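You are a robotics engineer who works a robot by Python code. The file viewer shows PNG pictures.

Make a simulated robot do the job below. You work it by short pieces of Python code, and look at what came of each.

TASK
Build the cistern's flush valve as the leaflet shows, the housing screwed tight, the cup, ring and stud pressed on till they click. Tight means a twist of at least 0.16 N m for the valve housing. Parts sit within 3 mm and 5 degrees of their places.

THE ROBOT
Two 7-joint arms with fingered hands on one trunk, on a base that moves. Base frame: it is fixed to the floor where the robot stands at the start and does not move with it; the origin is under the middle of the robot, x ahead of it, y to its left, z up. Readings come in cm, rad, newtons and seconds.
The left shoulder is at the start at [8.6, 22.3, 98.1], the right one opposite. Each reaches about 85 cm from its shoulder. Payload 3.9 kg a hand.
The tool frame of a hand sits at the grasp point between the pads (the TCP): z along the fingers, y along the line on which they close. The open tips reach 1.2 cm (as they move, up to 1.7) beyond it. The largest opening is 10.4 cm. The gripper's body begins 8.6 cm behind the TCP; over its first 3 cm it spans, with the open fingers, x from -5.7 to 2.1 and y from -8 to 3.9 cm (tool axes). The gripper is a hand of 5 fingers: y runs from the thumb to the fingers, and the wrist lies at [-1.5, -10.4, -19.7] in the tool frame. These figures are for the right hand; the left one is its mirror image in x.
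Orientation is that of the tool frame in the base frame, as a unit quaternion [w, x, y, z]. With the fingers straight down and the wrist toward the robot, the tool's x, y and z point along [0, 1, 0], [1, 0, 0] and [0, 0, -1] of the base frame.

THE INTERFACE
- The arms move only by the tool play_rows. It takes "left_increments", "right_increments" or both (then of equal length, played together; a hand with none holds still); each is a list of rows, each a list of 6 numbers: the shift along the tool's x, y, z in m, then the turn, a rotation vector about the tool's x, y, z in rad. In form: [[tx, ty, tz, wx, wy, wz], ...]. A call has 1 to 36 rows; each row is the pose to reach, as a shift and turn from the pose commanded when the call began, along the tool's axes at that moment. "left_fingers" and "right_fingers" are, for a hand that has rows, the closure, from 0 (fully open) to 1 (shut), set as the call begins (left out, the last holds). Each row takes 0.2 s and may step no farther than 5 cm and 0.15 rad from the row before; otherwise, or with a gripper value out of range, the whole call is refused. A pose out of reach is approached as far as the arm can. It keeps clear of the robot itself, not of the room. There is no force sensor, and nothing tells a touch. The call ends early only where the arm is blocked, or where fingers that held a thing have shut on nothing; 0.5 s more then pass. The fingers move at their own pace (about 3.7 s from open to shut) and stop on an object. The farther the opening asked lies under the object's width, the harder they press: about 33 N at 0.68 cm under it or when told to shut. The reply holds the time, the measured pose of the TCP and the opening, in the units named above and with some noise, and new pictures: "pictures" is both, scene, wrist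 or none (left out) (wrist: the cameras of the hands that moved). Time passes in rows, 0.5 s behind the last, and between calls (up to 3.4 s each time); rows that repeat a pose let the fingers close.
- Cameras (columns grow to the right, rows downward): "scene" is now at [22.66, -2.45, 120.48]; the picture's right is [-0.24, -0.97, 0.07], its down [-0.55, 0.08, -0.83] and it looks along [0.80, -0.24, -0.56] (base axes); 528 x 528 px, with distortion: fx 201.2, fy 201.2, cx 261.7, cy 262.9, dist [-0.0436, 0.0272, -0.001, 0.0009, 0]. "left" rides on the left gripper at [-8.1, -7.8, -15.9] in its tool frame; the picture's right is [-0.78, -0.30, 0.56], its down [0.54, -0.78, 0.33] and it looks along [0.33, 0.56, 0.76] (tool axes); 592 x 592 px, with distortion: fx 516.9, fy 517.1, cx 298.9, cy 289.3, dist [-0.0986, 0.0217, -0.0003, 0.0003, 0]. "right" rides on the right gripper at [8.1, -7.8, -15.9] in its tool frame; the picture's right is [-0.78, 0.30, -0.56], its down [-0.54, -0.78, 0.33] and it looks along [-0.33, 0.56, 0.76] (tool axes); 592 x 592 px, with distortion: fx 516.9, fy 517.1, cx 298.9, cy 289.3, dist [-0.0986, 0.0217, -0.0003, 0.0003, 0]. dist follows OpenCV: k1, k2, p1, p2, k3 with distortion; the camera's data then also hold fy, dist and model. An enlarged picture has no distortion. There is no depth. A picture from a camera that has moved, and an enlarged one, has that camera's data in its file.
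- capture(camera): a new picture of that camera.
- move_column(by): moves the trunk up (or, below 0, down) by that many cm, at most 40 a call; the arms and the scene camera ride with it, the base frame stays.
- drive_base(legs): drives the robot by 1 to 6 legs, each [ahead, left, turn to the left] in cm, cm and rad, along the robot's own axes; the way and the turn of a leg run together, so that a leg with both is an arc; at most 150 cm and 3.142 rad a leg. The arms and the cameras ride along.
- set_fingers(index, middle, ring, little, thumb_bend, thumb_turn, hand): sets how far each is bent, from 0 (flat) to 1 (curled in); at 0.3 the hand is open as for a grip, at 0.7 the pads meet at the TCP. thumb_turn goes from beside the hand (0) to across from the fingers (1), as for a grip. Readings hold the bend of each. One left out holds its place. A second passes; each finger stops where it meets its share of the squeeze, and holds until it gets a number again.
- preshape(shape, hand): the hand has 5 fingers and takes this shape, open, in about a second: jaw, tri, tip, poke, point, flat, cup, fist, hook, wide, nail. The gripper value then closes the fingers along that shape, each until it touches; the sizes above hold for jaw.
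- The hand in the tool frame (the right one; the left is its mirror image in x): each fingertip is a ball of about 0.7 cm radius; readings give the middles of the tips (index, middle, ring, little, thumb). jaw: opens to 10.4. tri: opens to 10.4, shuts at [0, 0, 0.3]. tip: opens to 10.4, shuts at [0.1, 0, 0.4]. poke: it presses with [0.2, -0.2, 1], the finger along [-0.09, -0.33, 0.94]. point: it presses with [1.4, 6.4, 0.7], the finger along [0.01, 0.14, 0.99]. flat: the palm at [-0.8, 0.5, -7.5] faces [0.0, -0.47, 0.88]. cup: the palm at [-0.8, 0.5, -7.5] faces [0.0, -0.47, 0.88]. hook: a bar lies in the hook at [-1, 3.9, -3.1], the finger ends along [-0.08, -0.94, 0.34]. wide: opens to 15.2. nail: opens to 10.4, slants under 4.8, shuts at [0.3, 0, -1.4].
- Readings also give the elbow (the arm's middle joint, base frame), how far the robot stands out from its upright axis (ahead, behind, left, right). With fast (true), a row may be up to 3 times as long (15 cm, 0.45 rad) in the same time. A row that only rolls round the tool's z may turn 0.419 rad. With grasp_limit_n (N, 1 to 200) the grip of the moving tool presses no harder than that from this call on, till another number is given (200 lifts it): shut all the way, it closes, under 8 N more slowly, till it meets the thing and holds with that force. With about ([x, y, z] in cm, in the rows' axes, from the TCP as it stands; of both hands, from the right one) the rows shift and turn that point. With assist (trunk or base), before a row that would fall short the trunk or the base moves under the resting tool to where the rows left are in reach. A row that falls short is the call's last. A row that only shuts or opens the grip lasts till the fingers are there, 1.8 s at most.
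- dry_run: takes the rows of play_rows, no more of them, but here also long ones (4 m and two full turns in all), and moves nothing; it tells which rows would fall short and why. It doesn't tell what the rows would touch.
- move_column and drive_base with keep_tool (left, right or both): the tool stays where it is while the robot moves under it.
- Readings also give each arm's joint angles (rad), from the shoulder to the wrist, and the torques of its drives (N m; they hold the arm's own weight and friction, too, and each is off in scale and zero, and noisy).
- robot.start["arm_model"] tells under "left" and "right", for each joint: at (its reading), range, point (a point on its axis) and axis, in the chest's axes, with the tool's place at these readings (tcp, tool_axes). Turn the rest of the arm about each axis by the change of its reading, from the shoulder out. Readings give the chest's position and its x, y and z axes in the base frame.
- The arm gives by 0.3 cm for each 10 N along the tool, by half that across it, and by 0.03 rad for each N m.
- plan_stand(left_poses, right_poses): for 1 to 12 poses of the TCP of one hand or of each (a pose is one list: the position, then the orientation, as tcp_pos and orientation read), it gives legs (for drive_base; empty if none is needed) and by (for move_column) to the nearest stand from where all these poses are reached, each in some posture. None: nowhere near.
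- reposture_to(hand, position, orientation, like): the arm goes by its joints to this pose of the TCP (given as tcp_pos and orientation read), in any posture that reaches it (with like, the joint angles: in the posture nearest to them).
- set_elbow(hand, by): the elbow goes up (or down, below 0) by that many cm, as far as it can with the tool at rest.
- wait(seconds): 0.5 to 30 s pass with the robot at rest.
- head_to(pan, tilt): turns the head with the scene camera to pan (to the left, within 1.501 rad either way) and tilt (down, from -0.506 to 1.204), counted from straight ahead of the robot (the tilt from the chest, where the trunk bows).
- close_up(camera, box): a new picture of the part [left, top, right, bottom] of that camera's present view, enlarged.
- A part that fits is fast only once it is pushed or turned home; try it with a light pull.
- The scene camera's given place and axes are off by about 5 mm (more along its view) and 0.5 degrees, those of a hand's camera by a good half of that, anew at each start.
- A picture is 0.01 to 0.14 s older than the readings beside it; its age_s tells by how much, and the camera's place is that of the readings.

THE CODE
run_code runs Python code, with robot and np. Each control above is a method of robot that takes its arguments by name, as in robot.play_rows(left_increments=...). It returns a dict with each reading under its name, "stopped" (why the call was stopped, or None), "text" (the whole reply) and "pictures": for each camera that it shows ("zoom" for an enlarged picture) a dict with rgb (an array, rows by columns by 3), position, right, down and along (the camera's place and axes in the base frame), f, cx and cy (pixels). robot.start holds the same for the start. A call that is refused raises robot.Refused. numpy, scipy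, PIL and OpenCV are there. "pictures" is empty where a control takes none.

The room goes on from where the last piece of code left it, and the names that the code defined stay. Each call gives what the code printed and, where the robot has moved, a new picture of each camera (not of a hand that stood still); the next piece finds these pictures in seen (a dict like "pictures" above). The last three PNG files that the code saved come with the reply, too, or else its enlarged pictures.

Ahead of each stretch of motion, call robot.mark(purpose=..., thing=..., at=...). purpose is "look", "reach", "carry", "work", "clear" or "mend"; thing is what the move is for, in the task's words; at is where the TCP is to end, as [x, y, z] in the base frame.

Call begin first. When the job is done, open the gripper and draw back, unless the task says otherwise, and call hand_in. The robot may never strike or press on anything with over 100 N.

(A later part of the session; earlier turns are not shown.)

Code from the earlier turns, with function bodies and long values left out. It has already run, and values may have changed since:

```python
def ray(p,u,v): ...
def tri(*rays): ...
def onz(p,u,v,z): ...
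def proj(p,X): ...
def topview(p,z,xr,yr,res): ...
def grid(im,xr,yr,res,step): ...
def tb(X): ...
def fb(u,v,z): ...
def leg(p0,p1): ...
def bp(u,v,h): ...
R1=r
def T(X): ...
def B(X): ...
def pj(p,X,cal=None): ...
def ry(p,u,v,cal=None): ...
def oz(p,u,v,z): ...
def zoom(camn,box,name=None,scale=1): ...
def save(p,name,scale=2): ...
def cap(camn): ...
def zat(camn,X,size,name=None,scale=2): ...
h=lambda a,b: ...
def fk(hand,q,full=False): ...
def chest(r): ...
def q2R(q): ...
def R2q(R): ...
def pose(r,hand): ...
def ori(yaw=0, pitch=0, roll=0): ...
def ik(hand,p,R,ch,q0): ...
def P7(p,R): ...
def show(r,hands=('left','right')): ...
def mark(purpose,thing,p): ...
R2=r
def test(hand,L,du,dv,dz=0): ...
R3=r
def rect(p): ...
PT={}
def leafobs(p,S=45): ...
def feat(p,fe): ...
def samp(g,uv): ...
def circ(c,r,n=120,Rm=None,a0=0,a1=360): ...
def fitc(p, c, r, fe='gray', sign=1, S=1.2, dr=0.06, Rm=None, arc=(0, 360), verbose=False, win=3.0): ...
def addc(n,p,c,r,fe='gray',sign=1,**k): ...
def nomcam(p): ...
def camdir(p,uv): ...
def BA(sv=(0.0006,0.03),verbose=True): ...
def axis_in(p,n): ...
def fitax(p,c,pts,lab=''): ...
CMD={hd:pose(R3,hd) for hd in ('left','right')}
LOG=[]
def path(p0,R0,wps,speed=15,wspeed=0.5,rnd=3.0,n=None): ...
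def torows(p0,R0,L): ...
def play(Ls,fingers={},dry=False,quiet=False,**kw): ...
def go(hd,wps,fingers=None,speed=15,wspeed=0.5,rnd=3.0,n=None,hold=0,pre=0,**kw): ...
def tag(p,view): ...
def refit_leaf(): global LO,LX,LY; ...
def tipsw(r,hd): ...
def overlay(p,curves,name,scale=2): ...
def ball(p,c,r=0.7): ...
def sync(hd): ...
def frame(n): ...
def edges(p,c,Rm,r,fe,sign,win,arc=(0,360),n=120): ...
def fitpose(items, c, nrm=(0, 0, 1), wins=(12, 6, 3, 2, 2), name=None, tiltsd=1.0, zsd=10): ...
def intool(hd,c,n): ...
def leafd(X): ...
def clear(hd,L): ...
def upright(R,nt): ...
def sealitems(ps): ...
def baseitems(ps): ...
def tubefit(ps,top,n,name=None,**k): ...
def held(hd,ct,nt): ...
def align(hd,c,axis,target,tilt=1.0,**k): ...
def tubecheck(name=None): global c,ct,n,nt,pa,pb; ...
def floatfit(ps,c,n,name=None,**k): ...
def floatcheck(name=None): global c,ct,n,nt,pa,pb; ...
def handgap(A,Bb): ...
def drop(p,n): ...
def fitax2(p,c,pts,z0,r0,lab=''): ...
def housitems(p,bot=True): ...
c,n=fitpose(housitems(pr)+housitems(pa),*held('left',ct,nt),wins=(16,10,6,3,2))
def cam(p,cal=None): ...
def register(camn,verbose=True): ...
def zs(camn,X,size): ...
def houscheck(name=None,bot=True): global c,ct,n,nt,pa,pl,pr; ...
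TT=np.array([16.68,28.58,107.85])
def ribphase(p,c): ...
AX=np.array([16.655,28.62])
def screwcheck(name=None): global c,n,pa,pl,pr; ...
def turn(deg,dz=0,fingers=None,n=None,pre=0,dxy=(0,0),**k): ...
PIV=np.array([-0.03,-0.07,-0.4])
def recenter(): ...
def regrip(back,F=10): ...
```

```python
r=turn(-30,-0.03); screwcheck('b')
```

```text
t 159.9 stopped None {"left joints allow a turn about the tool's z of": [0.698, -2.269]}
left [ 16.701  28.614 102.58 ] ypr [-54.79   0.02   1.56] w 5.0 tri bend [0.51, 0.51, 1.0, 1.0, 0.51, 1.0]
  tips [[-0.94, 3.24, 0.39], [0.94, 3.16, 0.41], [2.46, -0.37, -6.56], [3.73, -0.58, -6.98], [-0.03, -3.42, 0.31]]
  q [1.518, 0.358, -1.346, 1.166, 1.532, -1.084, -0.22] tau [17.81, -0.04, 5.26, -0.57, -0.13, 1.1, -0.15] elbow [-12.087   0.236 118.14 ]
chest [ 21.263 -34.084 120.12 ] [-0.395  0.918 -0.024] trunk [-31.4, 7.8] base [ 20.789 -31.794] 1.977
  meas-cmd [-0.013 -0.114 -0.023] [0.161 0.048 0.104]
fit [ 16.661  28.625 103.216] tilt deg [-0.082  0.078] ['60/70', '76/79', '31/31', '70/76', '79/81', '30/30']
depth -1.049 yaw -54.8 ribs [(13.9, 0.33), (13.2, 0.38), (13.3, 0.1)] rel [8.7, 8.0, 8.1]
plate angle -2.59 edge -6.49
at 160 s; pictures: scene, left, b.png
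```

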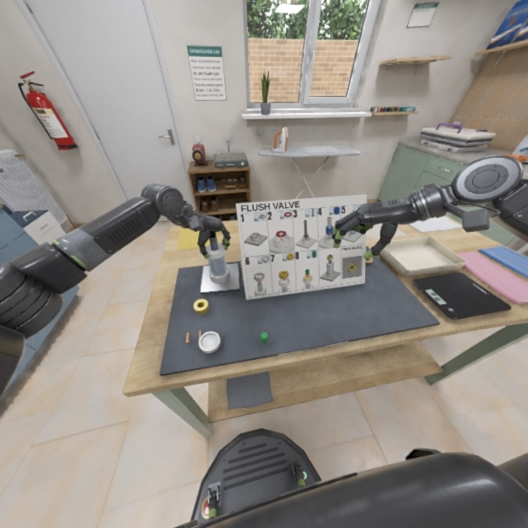

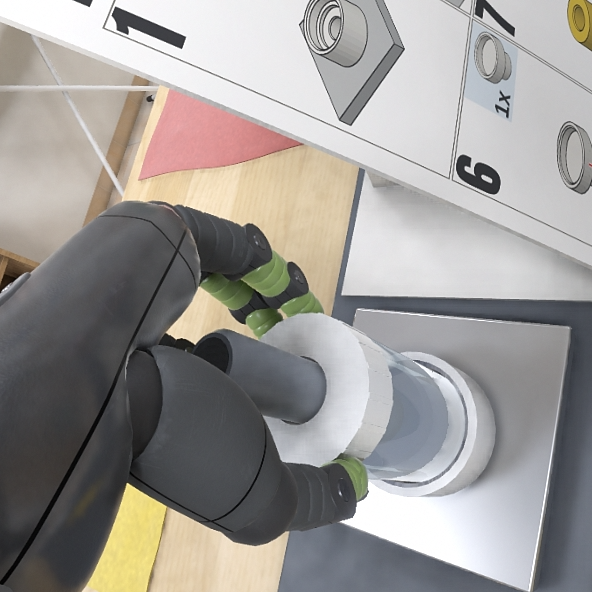

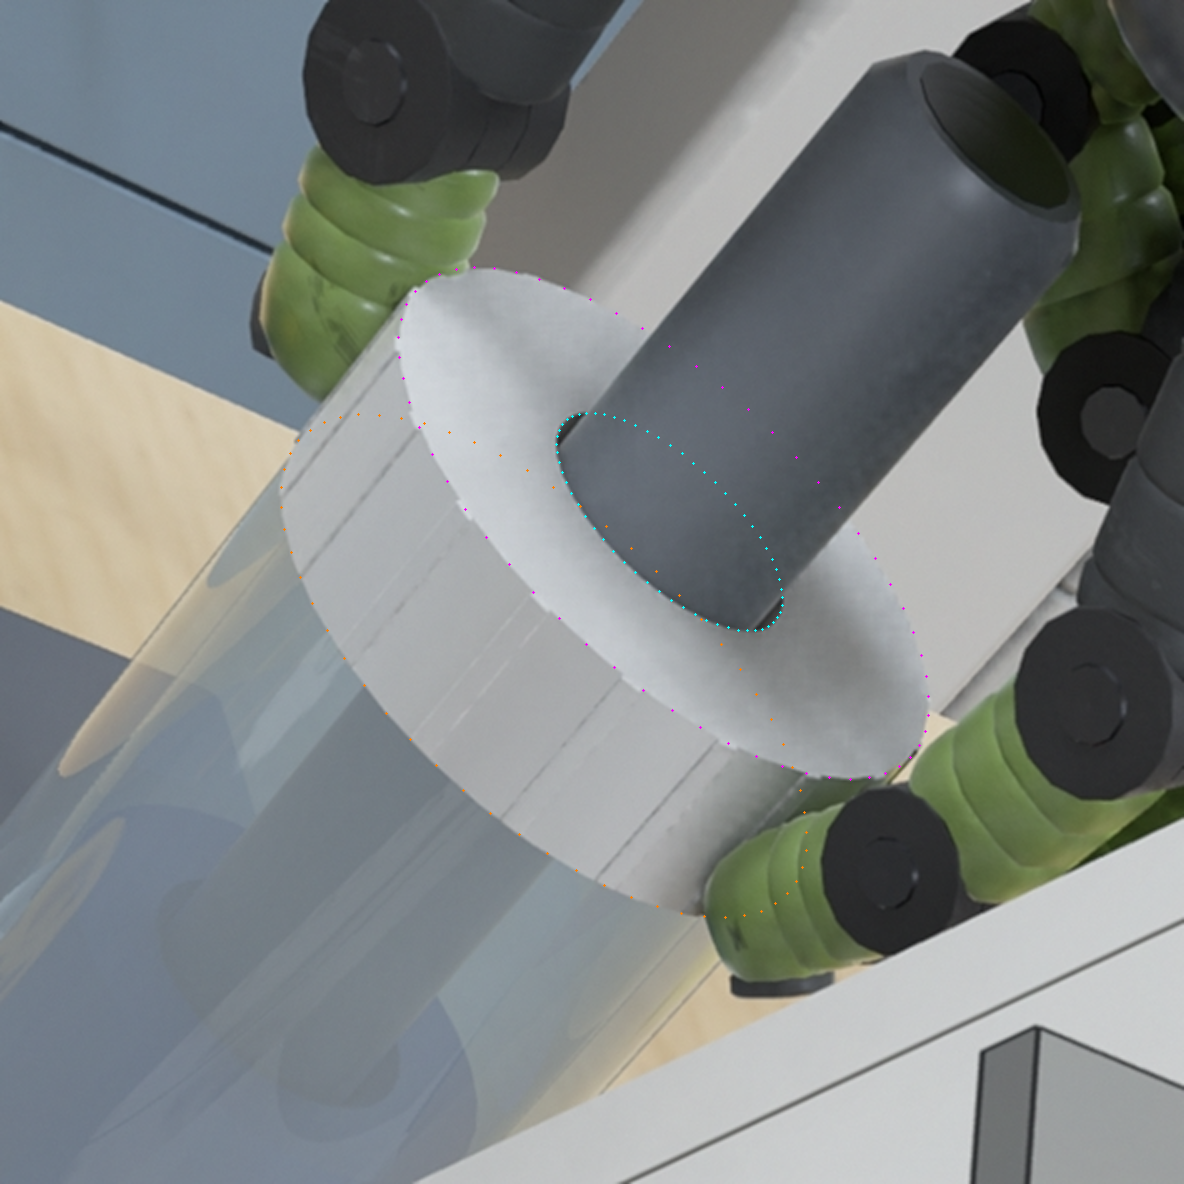

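```python
r=turn(-28,-0.04); screwcheck('b')
```

```text
t 161.5 stopped None {"left joints allow a turn about the tool's z of": [0.349, -2.793]}
left [ 16.686  28.685 102.58 ] ypr [-82.98  -0.11   1.53] w 5.01 tri bend [0.51, 0.51, 1.0, 1.0, 0.51, 1.0]
  tips [[-0.94, 3.24, 0.39], [0.94, 3.16, 0.41], [2.46, -0.37, -6.56], [3.73, -0.58, -6.98], [-0.03, -3.42, 0.31]]
  q [1.501, 0.216, -1.215, 0.815, 1.77, -1.333, -0.942] tau [19.32, 0.81, 4.03, 1.26, 0.43, 0.5, -0.08] elbow [ -7.658   1.534 117.91 ]
chest [ 21.3   -34.045 120.11 ] [-0.395  0.918 -0.024] trunk [-31.4, 7.8] base [ 20.793 -31.785] 1.977
  meas-cmd [-0.058 -0.019  0.017] [ 0.125  0.086 -0.083]
fit [ 16.655  28.618 103.185] tilt deg [-0.135  0.238] ['42/53', '77/77', '26/26', '70/78', '78/80', '31/31']
depth -1.079 yaw -83.0 ribs [(7.1, 0.37), (4.7, 0.37), (7.3, 0.11)] rel [10.1, 7.7, 10.3]
plate angle -2.71 edge -6.49
at 162 s; pictures: scene, left, b.png
```

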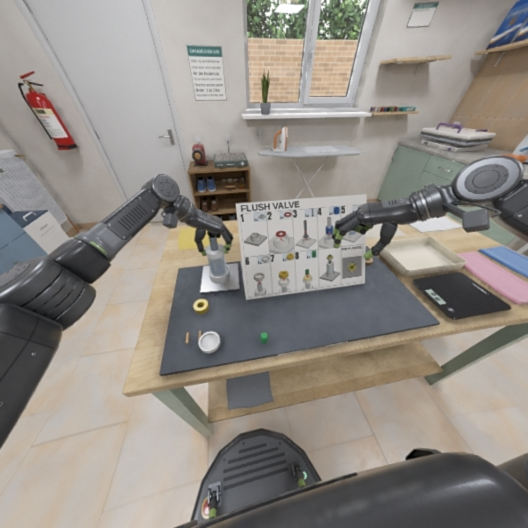

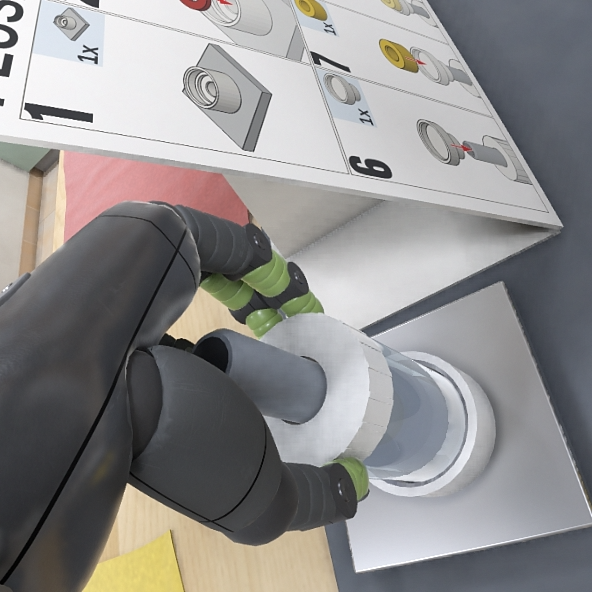

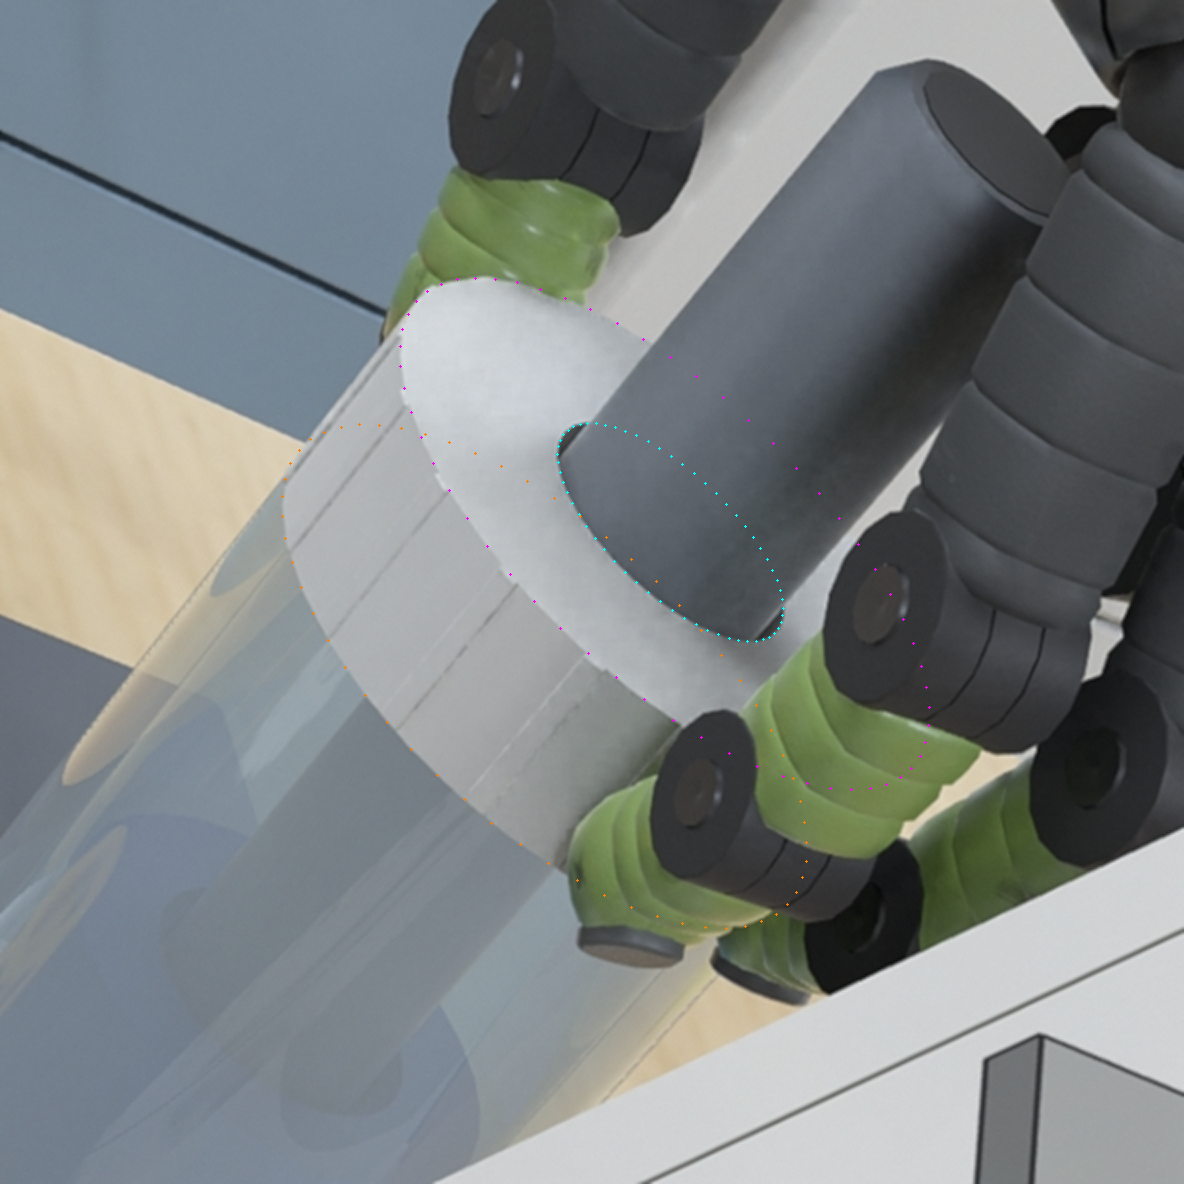

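```python
r=regrip(110); screwcheck()
r=turn(-30,-0.08,pre=1); screwcheck('b')
```

```text
open at [ 16.673  28.625 102.7  ] w 6.96 stopped None tau [17.86, 0.7, 5.04, -1.38, -0.65, -0.07, 0.05]
corr [-0.077  0.043 -0.064]
shut w 5.06 [ 16.517  28.666 102.52 ] tau [20.04, 1.54, 5.33, -1.38, -1.27, 0.04, -0.03]
fit [ 16.649  28.629 103.189] tilt deg [0.08  0.229] ['41/48', '53/53', '22/22', '39/52', '52/58', '21/22']
depth -1.076 yaw 27.4 ribs [(4.0, 0.57), (4.4, 0.47), (7.8, 0.28)] rel [16.6, 17.0, 0.4]
plate angle -2.56 edge -6.48
t 170.8 stopped None {"left joints allow a turn about the tool's z of": [1.571, -1.396]}
left [ 16.495  28.718 102.48 ] ypr [-2.35  0.03  1.51] w 5.05 tri bend [0.51, 0.52, 1.0, 1.0, 0.51, 0.99]
  tips [[-0.83, 3.1, 0.45], [0.86, 3.08, 0.45], [2.5, -0.57, -6.49], [3.69, -0.6, -7.05], [-0.23, -3.52, 0.32]]
  q [1.634, 0.298, -1.548, 1.354, 1.033, -1.286, 1.052] tau [18.36, 0.34, 6.5, -0.68, -0.7, 0.75, 0.0] elbow [ -9.814   1.071 121.1  ]
chest [ 21.211 -33.945 119.83 ] [-0.396  0.918 -0.025] trunk [-31.4, 7.8] base [ 20.789 -31.794] 1.977
  meas-cmd [-0.156  0.035 -0.095] [-0.177  0.225  0.272]
fit [ 16.669  28.615 103.174] tilt deg [0.033 0.151] ['39/45', '77/77', '30/30', '41/54', '36/42', '22/22']
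depth -1.090 yaw -2.3 ribs [(18.8, 0.42), (18.7, 0.59), (18.3, 0.22)] rel [1.1, 1.0, 0.6]
plate angle -2.49 edge -6.49
at 171 s; pictures: scene, left, b.png
```

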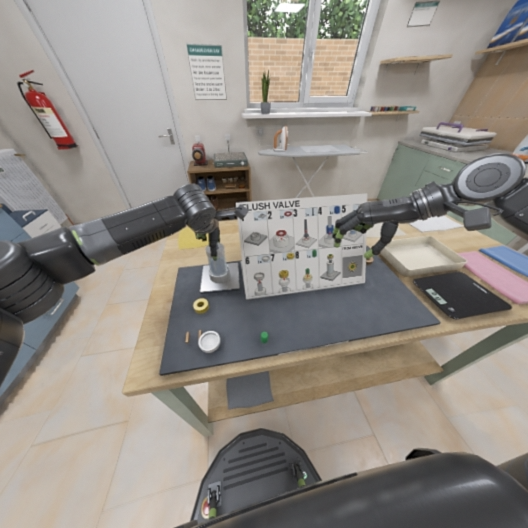

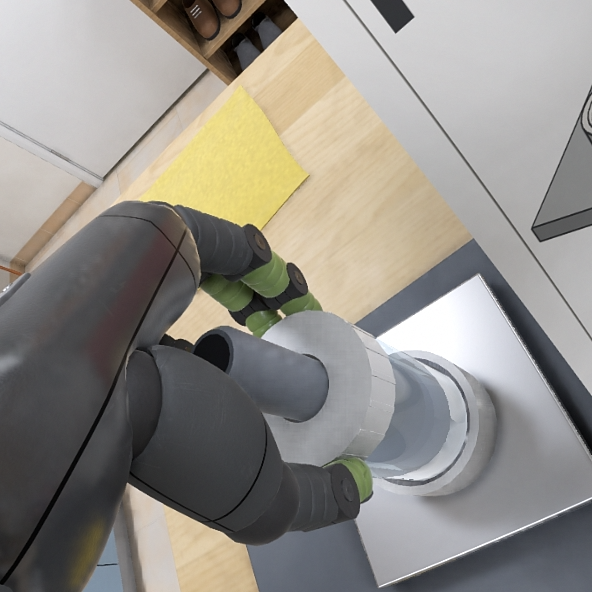

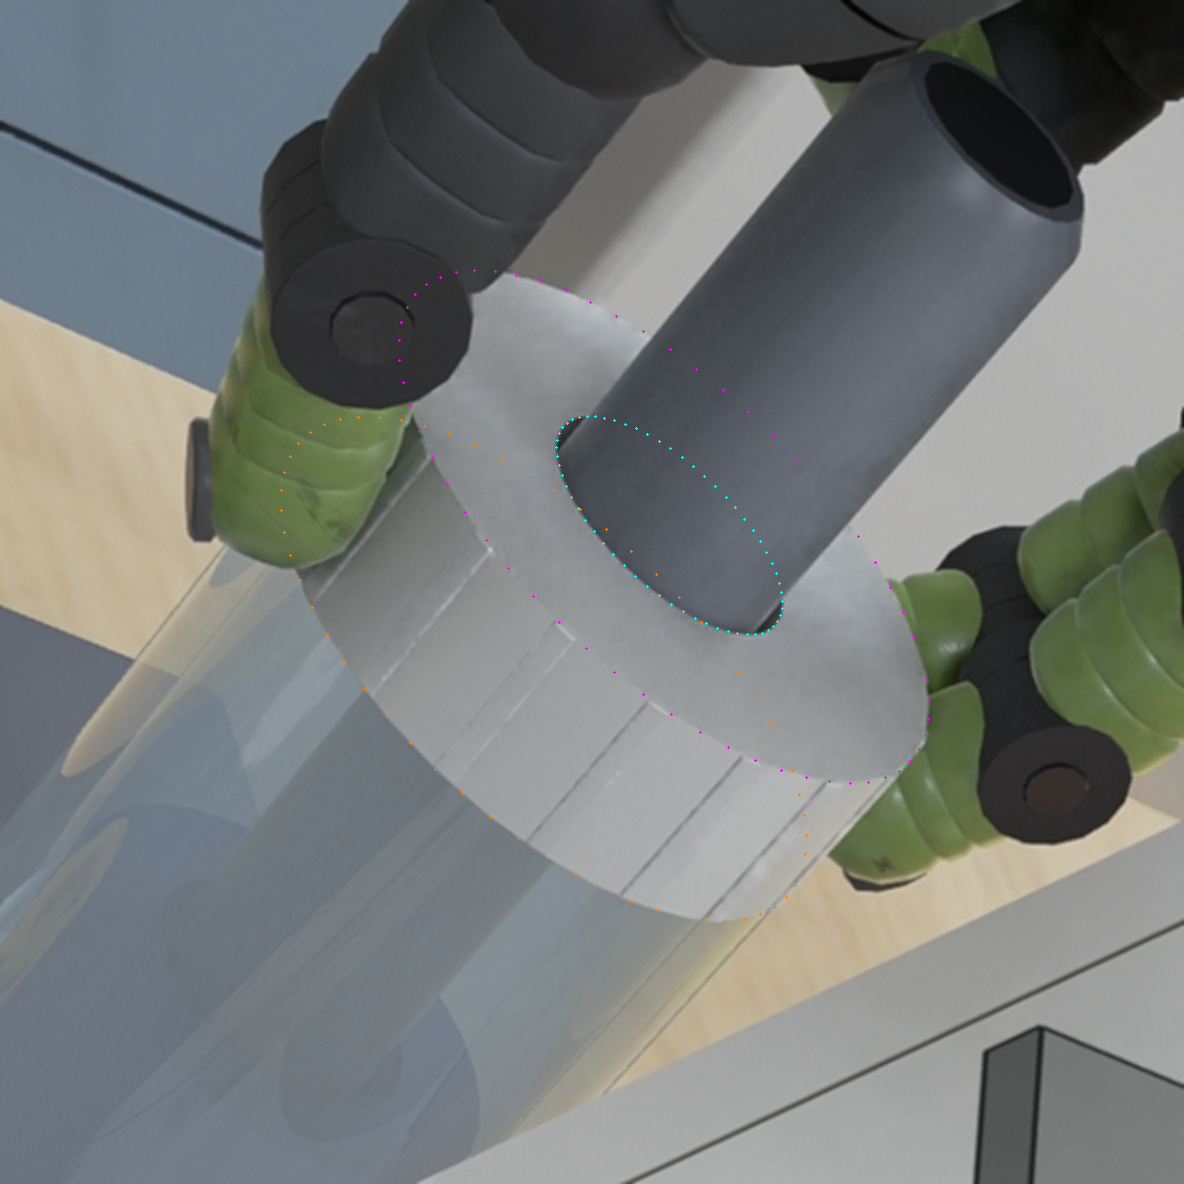

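```python
r=turn(-10,-0.08); screwcheck('b')
```

```text
t 171.8 stopped None {"left joints allow a turn about the tool's z of": [1.396, -1.571]}
left [ 16.6   28.74 102.45] ypr [-12.51   0.01   1.49] w 5.03 tri bend [0.51, 0.52, 1.0, 1.0, 0.51, 0.99]
  tips [[-0.83, 3.1, 0.45], [1.06, 3.14, 0.35], [2.5, -0.57, -6.49], [3.69, -0.6, -7.05], [-0.15, -3.52, 0.28]]
  q [1.616, 0.339, -1.524, 1.363, 1.087, -1.194, 0.857] tau [17.78, 0.06, 6.63, -0.26, -0.25, 1.1, -0.16] elbow [-10.973   0.652 120.3  ]
chest [ 21.198 -33.95  119.83 ] [-0.395  0.918 -0.025] trunk [-31.4, 7.8] base [ 20.793 -31.785] 1.977
  meas-cmd [-0.064  0.052 -0.045] [-0.156  0.244  0.11 ]
fit [ 16.665  28.617 103.162] tilt deg [-0.034  0.142] ['42/46', '76/77', '31/31', '29/33', '53/55', '21/21']
depth -1.103 yaw -12.5 ribs [(10.1, 0.37), (9.6, 0.59), (9.4, 0.15)] rel [2.6, 2.1, 1.9]
plate angle -2.46 edge -6.49
at 172 s; pictures: scene, left, b.png
```

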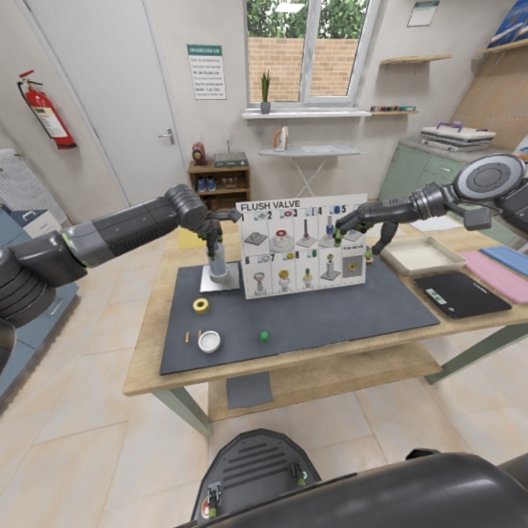

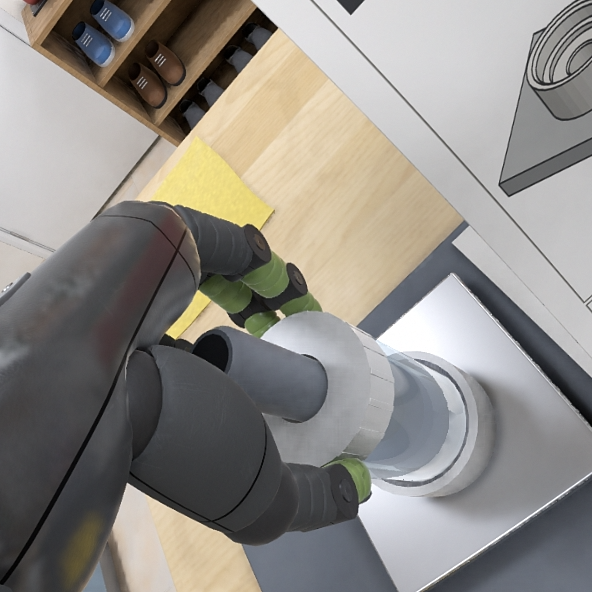

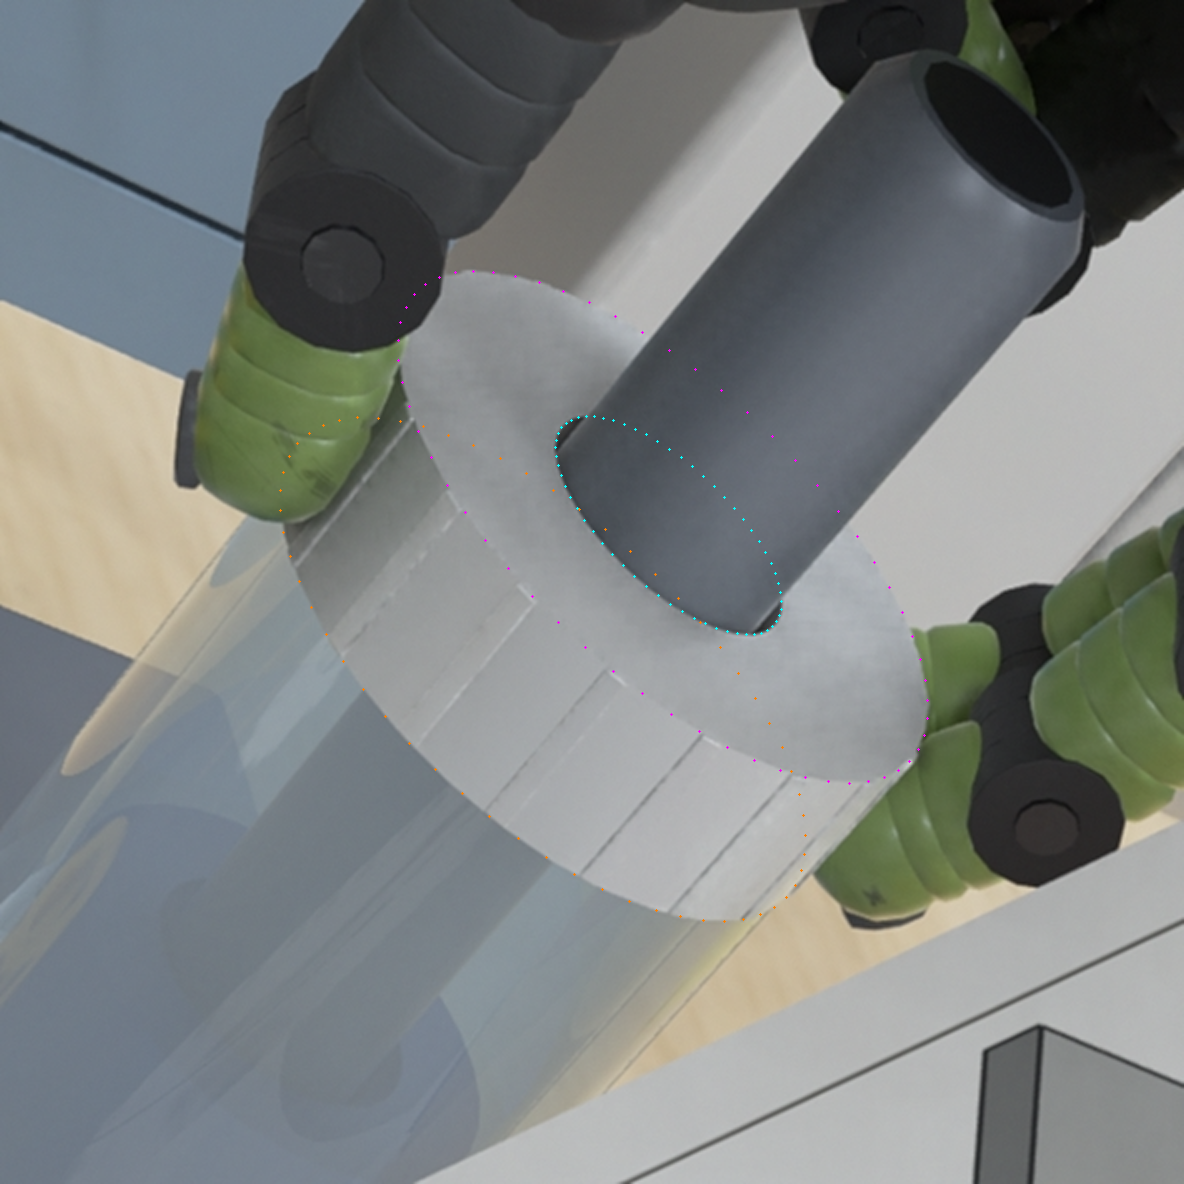

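```python
def jac(hd,r):
    q=np.array(r[hd+'_joint angles']); pos,Rt,P,A=fk(hd,q,True); ch=chest(r)
    pos=ch[1]@pos/100; P=P@ch[1].T/100; A=A@ch[1].T; Rt=ch[1]@Rt
    J=np.r_[np.cross(A,pos-P).T,A.T]
    z=np.array([0,0,9.81]); G=[]
    def col(X,k): return [A[i]@np.cross(X-P[i],z) if i<k else 0 for i in range(7)]
    G=[col(P[3],3),col((P[3]+P[5])/2,4),col(P[5],5),col(pos+Rt@np.array([0.01,-0.04,-0.12]),7)]
    G+=[[A[i]@np.cross(Rt[:,k],z)*0.01 for i in range(7)] for k in range(3)]
    return J,np.array(G).T
# readings of the left arm in free air
free=[robot.start,R1,R2,R3]+[x for x in LOG if (100<x['t']<119.5) or (x['t']>125 and x['left_width']>6.5)]
A_=np.concatenate([np.c_[jac('left',x)[1],np.eye(7)] for x in free]); b_=np.concatenate([x['left_joint torques'] for x in free])
sg=np.array([.5,.6,.2,.3,.08,.08,.05]); w=np.tile(1/sg,len(free))
gp=np.linalg.lstsq(np.r_[A_*w[:,None],np.eye(14)*0.3],np.r_[b_*w,np.zeros(14)],rcond=None)[0]
res=(b_-A_@gp).reshape(-1,7); sg=res.std(0); print(len(free),gp,sg)
def wrench(x):
    J,G=jac('left',x); t=np.array(x['left_joint torques'])-np.c_[G,np.eye(7)]@gp
    M=np.r_[J.T/sg[:,None],np.diag([.02,.02,.02,1/.08,1/.08,1.])]
    return np.linalg.lstsq(M,np.r_[t/sg,np.zeros(6)],rcond=None)[0]
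r=turn(-14,-0.1); screwcheck('b')
for x in LOG:
    if x['t']>118: print(x['t'],x['left_width'],np.round(wrench(x),2))
```

```text
18 [ 1.927  1.049  0.184  1.337  0.079 -0.841  0.858  0.381  0.776 -1.07  -0.885 -0.042 -0.158 -0.028] [0.434 0.505 0.188 0.234 0.073 0.052 0.05 ]
t 173.0 stopped None {"left joints allow a turn about the tool's z of": [1.222, -1.745]}
left [ 16.387  28.88  102.51 ] ypr [-26.04  -0.06   1.49] w 4.89 tri bend [0.51, 0.53, 1.0, 1.0, 0.51, 1.0]
  tips [[-0.83, 3.1, 0.45], [0.96, 2.93, 0.48], [2.5, -0.57, -6.49], [3.69, -0.6, -7.05], [-0.15, -3.52, 0.28]]
  q [1.604, 0.374, -1.504, 1.335, 1.22, -1.082, 0.548] tau [16.76, -1.68, 6.16, 1.17, 0.4, 1.15, -0.27] elbow [-12.364   0.109 120.07 ]
chest [ 21.166 -33.948 119.8  ] [-0.396  0.918 -0.025] trunk [-31.4, 7.8] base [ 20.793 -31.785] 1.977
  meas-cmd [-0.297  0.188  0.115] [-0.151  0.297  0.579]
fit [ 16.657  28.622 103.151] tilt deg [-0.039  0.14 ] ['56/64', '76/77', '31/32', '46/51', '66/73', '25/25']
depth -1.113 yaw -26.0 ribs [(3.6, 0.34), (3.6, 0.45), (2.1, 0.13)] rel [9.6, 9.6, 8.1]
plate angle -2.60 edge -6.45
119.1 4.9 [-0.46  0.44 -0.56 -0.   -0.03  0.05]
120.1 4.91 [-0.42 -1.09 -1.    0.01 -0.03 -0.11]
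121.7 5.06 [ 0.07  0.69 -3.71 -0.08 -0.07 -0.08]
125.0 5.11 [ 0.41  0.95 -3.72 -0.02 -0.02 -0.08]
130.3 6.98 [-0.15  0.15  0.13 -0.01  0.    0.08]
132.1 5.05 [ 0.25 -0.48  0.36 -0.01 -0.01 -0.06]
136.6 4.98 [ 0.85  2.74 -1.34 -0.01 -0.01 -0.1 ]
142.0 6.94 [ 0.24 -0.01 -0.15 -0.02 -0.01  0.09]
143.1 5.39 [ 0.75 -0.9  -0.64 -0.02 -0.02 -0.02]
147.7 4.98 [ 2.18  5.3   2.6  -0.02 -0.03 -0.05]
153.3 7.07 [-0.1   0.09 -0.69 -0.01  0.01  0.05]
155.3 4.97 [ 0.35  0.02 -0.67  0.02  0.   -0.03]
158.3 5.0 [ 0.14  0.83 -3.51 -0.01 -0.05 -0.05]
159.9 5.0 [ 2.02  3.84 -3.04 -0.03 -0.03 -0.15]
161.5 5.01 [ 0.93  1.14 -1.51  0.02  0.02 -0.05]
166.7 6.96 [ 0.37  0.14 -1.12 -0.02 -0.01  0.07]
169.0 5.06 [-0.5   1.42  1.33  0.02  0.01 -0.1 ]
170.8 5.05 [ 1.73  1.19  0.13  0.01 -0.01 -0.11]
171.8 5.03 [ 2.52  0.96 -0.55 -0.04 -0.08 -0.37]
173.0 4.89 [ 4.   -0.88 -2.    0.   -0.03 -0.54]
at 173 s; pictures: scene, left, b.png
```

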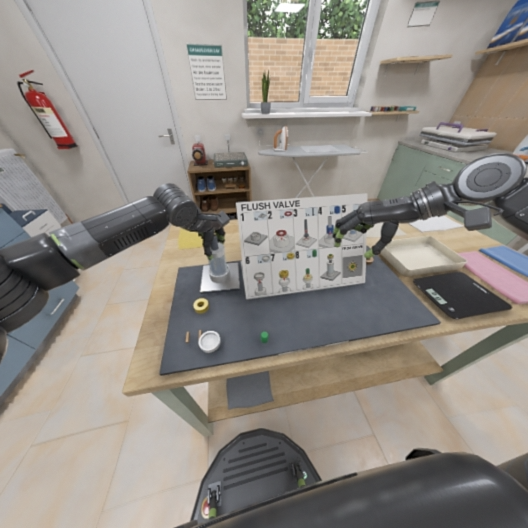

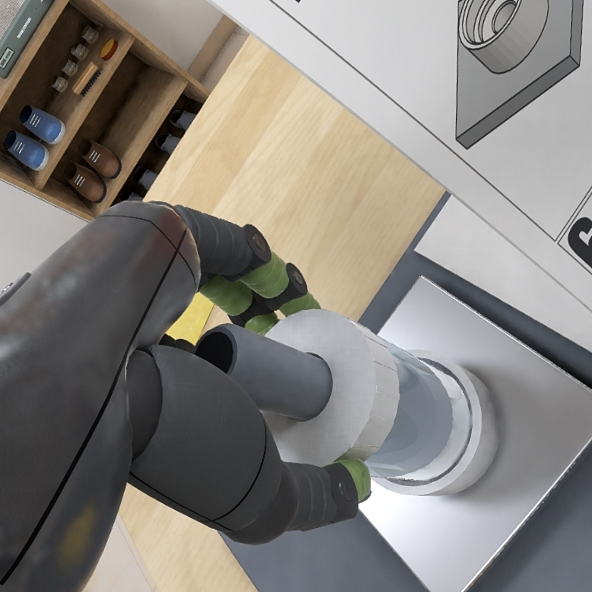

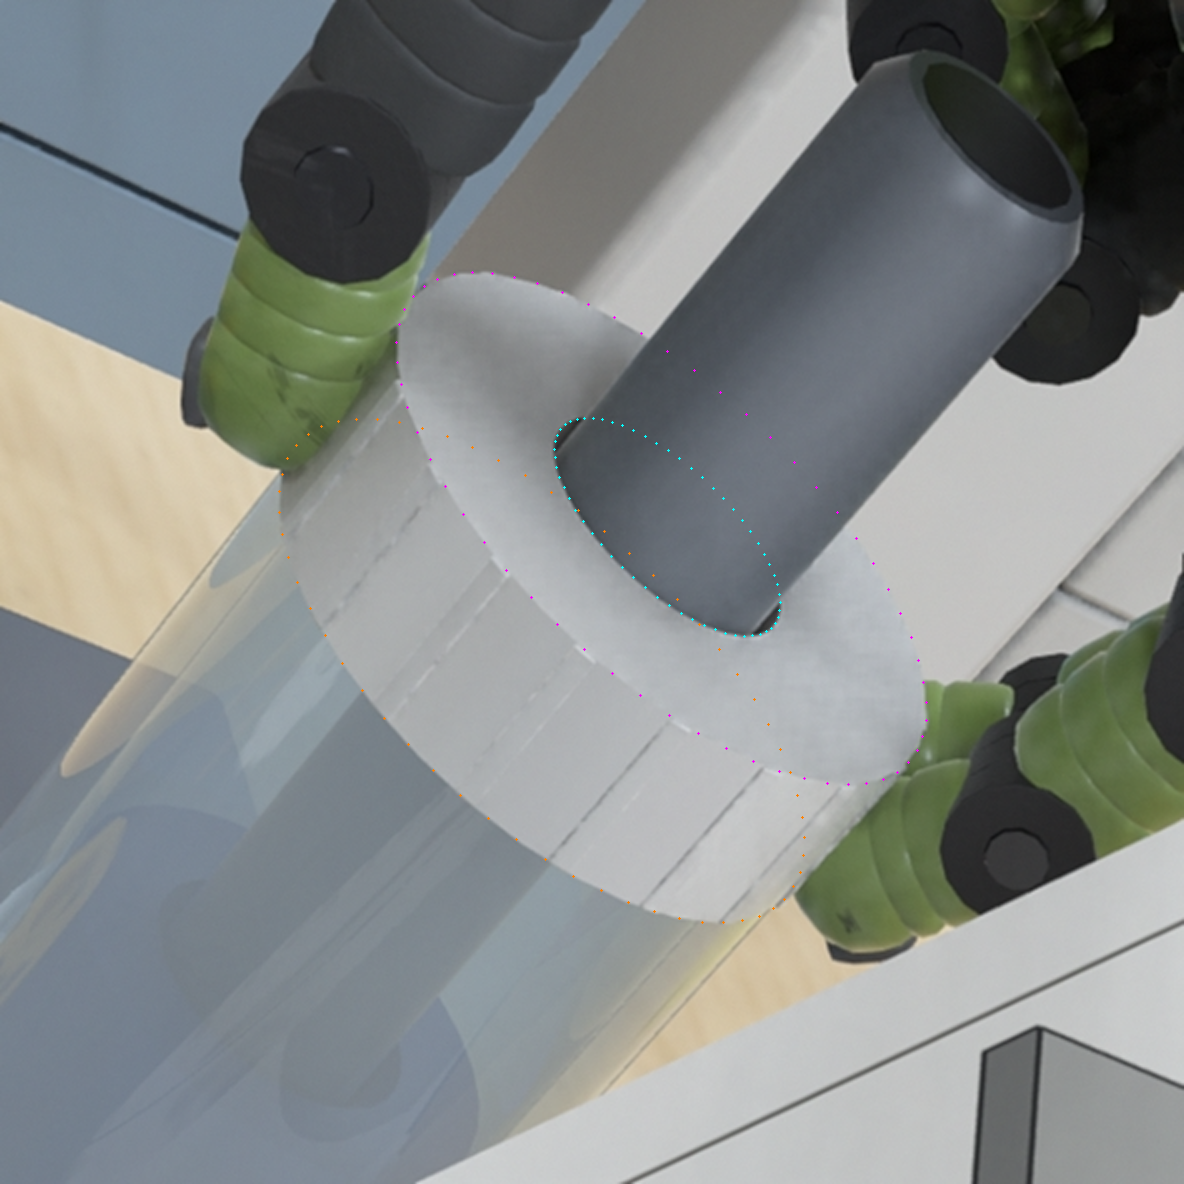

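```python
HT=c.copy(); cup=PT['cup'].copy()
mark('clear','valve housing',np.r_[AX,111])
p0,R0=CMD['left']
r=play({'left':[(p0,R0)]*3},{'left':0.3},quiet=True); print(r['left_width']); screwcheck()
sync('left'); p0,R0=CMD['left']; Rg=ori(-40)
g=cup+[0,0,-0.28]-Rg@np.array([0,-0.05,0])
L=path(p0,R0,[(p0+[0,0,9],R0),([15,16,110],ori(-33)),(g+[0,0.5,7],Rg),(g+[0,0,3],Rg)],speed=14,rnd=2.2)
clear('left',L); play({'left':L},dry=True)
for p,R in L[:9]: print(p)
```

```text
7.48
fit [ 16.66   28.618 103.157] tilt deg [-0.109  0.042] ['51/58', '76/78', '31/32', '51/60', '79/82', '27/28']
depth -1.108 yaw -26.8 ribs [(4.4, 0.34), (4.4, 0.46), (3.1, 0.13)] rel [11.2, 11.2, 9.9]
plate angle -2.45 edge -6.49
leaflet clearance (cm,row,sphere) (np.float64(3.7), 1, 4)
20 every row is in reach
left fingertips at the last pose, as now bent (base frame): [[82.6, -18.7, 94.3], [81.0, -18.0, 94.3], [77.8, -22.4, 100.3], [76.7, -22.3, 100.9], [79.0, -26.8, 94.4]]
[ 16.639  28.865 102.53 ]
[ 16.639  28.865 103.57 ]
[ 16.639  28.865 105.26 ]
[ 16.639  28.865 107.6  ]
[ 16.618  28.694 110.011]
[ 16.427  27.196 110.963]
[ 16.103  24.656 110.767]
[ 15.776  22.087 110.539]
[ 15.448  19.518 110.312]
at 175 s; pictures: scene, left, 525_zoom.png, 527_zoom.png, 529_zoom.png
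```

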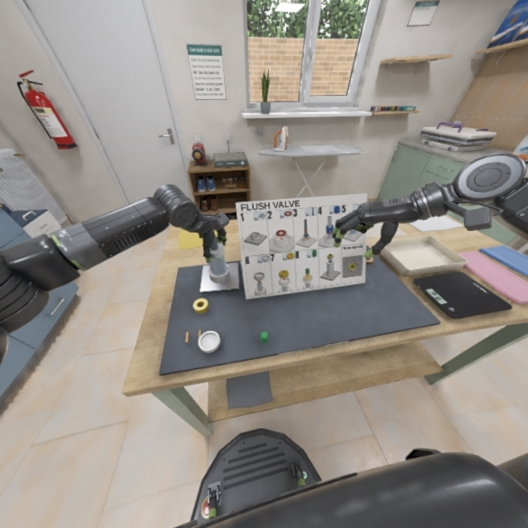

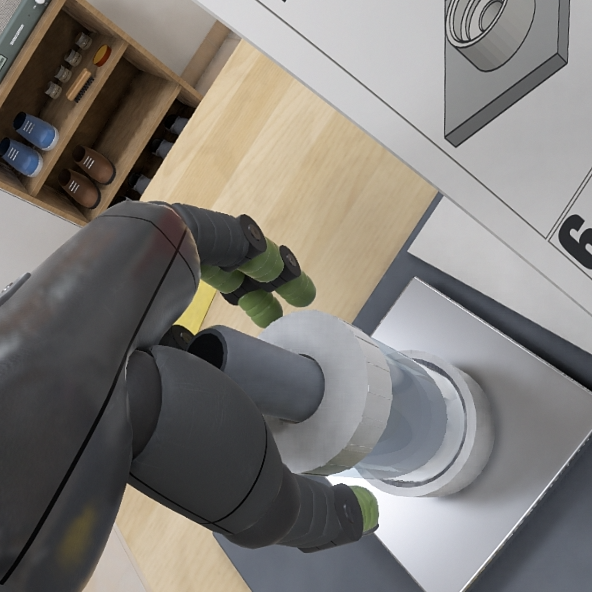

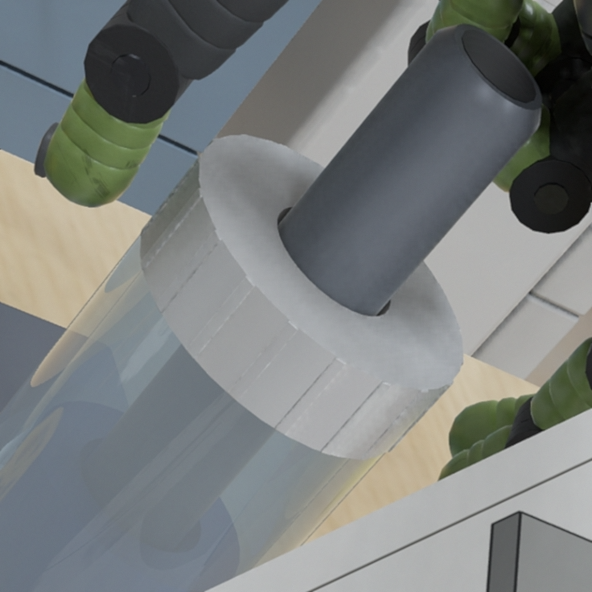

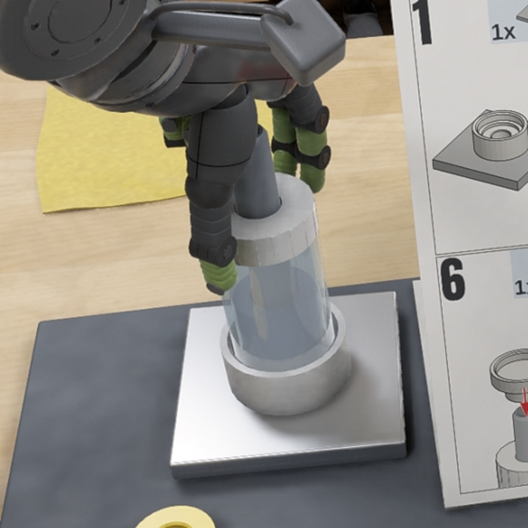

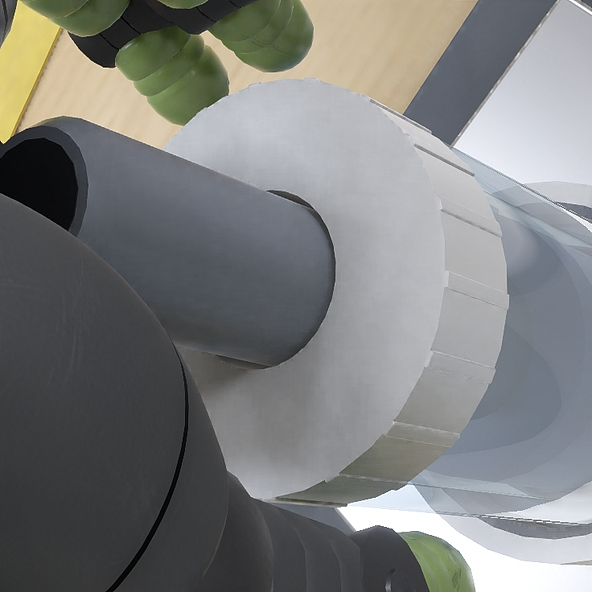

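```python
mark('reach','white cup',g)
r=play({'left':L})
for k in ('scene','right'): register(k)
pr=zs('right',TT,6); pa=zs('scene',TT-[0,0,5],8)
TT,_=fitpose([(p,0,0.795,'blue',-1,'all') for p in (pr,pa)],TT,tiltsd=1e-4)
pl=tag(zat('left',cup,7),'left13'); i=addc('cup',pl,cup,2.70,S=0.4)
save(pl,'b'); save(pa,'a'); zat('right',cup,7,'c')
```

```text
t 180.3 stopped None {"left joints allow a turn about the tool's z of": [3.84, -1.92]}
left [13.403  4.052 94.88 ] ypr [-39.86   0.26  -0.19] w 7.49 tri bend [0.42, 0.42, 0.95, 0.96, 0.41, 0.99]
  tips [[-0.91, 4.26, 0.39], [0.93, 4.41, 0.38], [2.47, -0.7, -5.64], [3.66, -0.86, -6.14], [0.08, -4.46, 0.37]]
  q [1.412, 0.822, -1.585, 2.321, 0.885, -1.101, 0.906] tau [12.37, 2.0, 5.87, -0.12, -0.43, 0.48, -0.08] elbow [-24.668  -7.98  115.74 ]
chest [ 21.135 -34.054 120.07 ] [-0.395  0.918 -0.024] trunk [-31.4, 7.8] base [ 20.793 -31.785] 1.977
  meas-cmd [-0.081 -0.113  0.166] [ 0.079 -0.314  0.142]
fit [16.718 28.633 93.864] tilt deg [-0. -0.] ['77/79', '85/87']
fit [16.832 28.594 93.864] tilt deg [-0. -0.] ['48/50', '47/48']
fit [ 16.645  28.6   107.747] tilt deg [ 0. -0.] ['119/120', '120/120']
cup left13 [13.292  4.11  91.994] r 2.690 n 158 med 0.27
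at 180 s; pictures: scene, left, b.png, a.png, c.png
```

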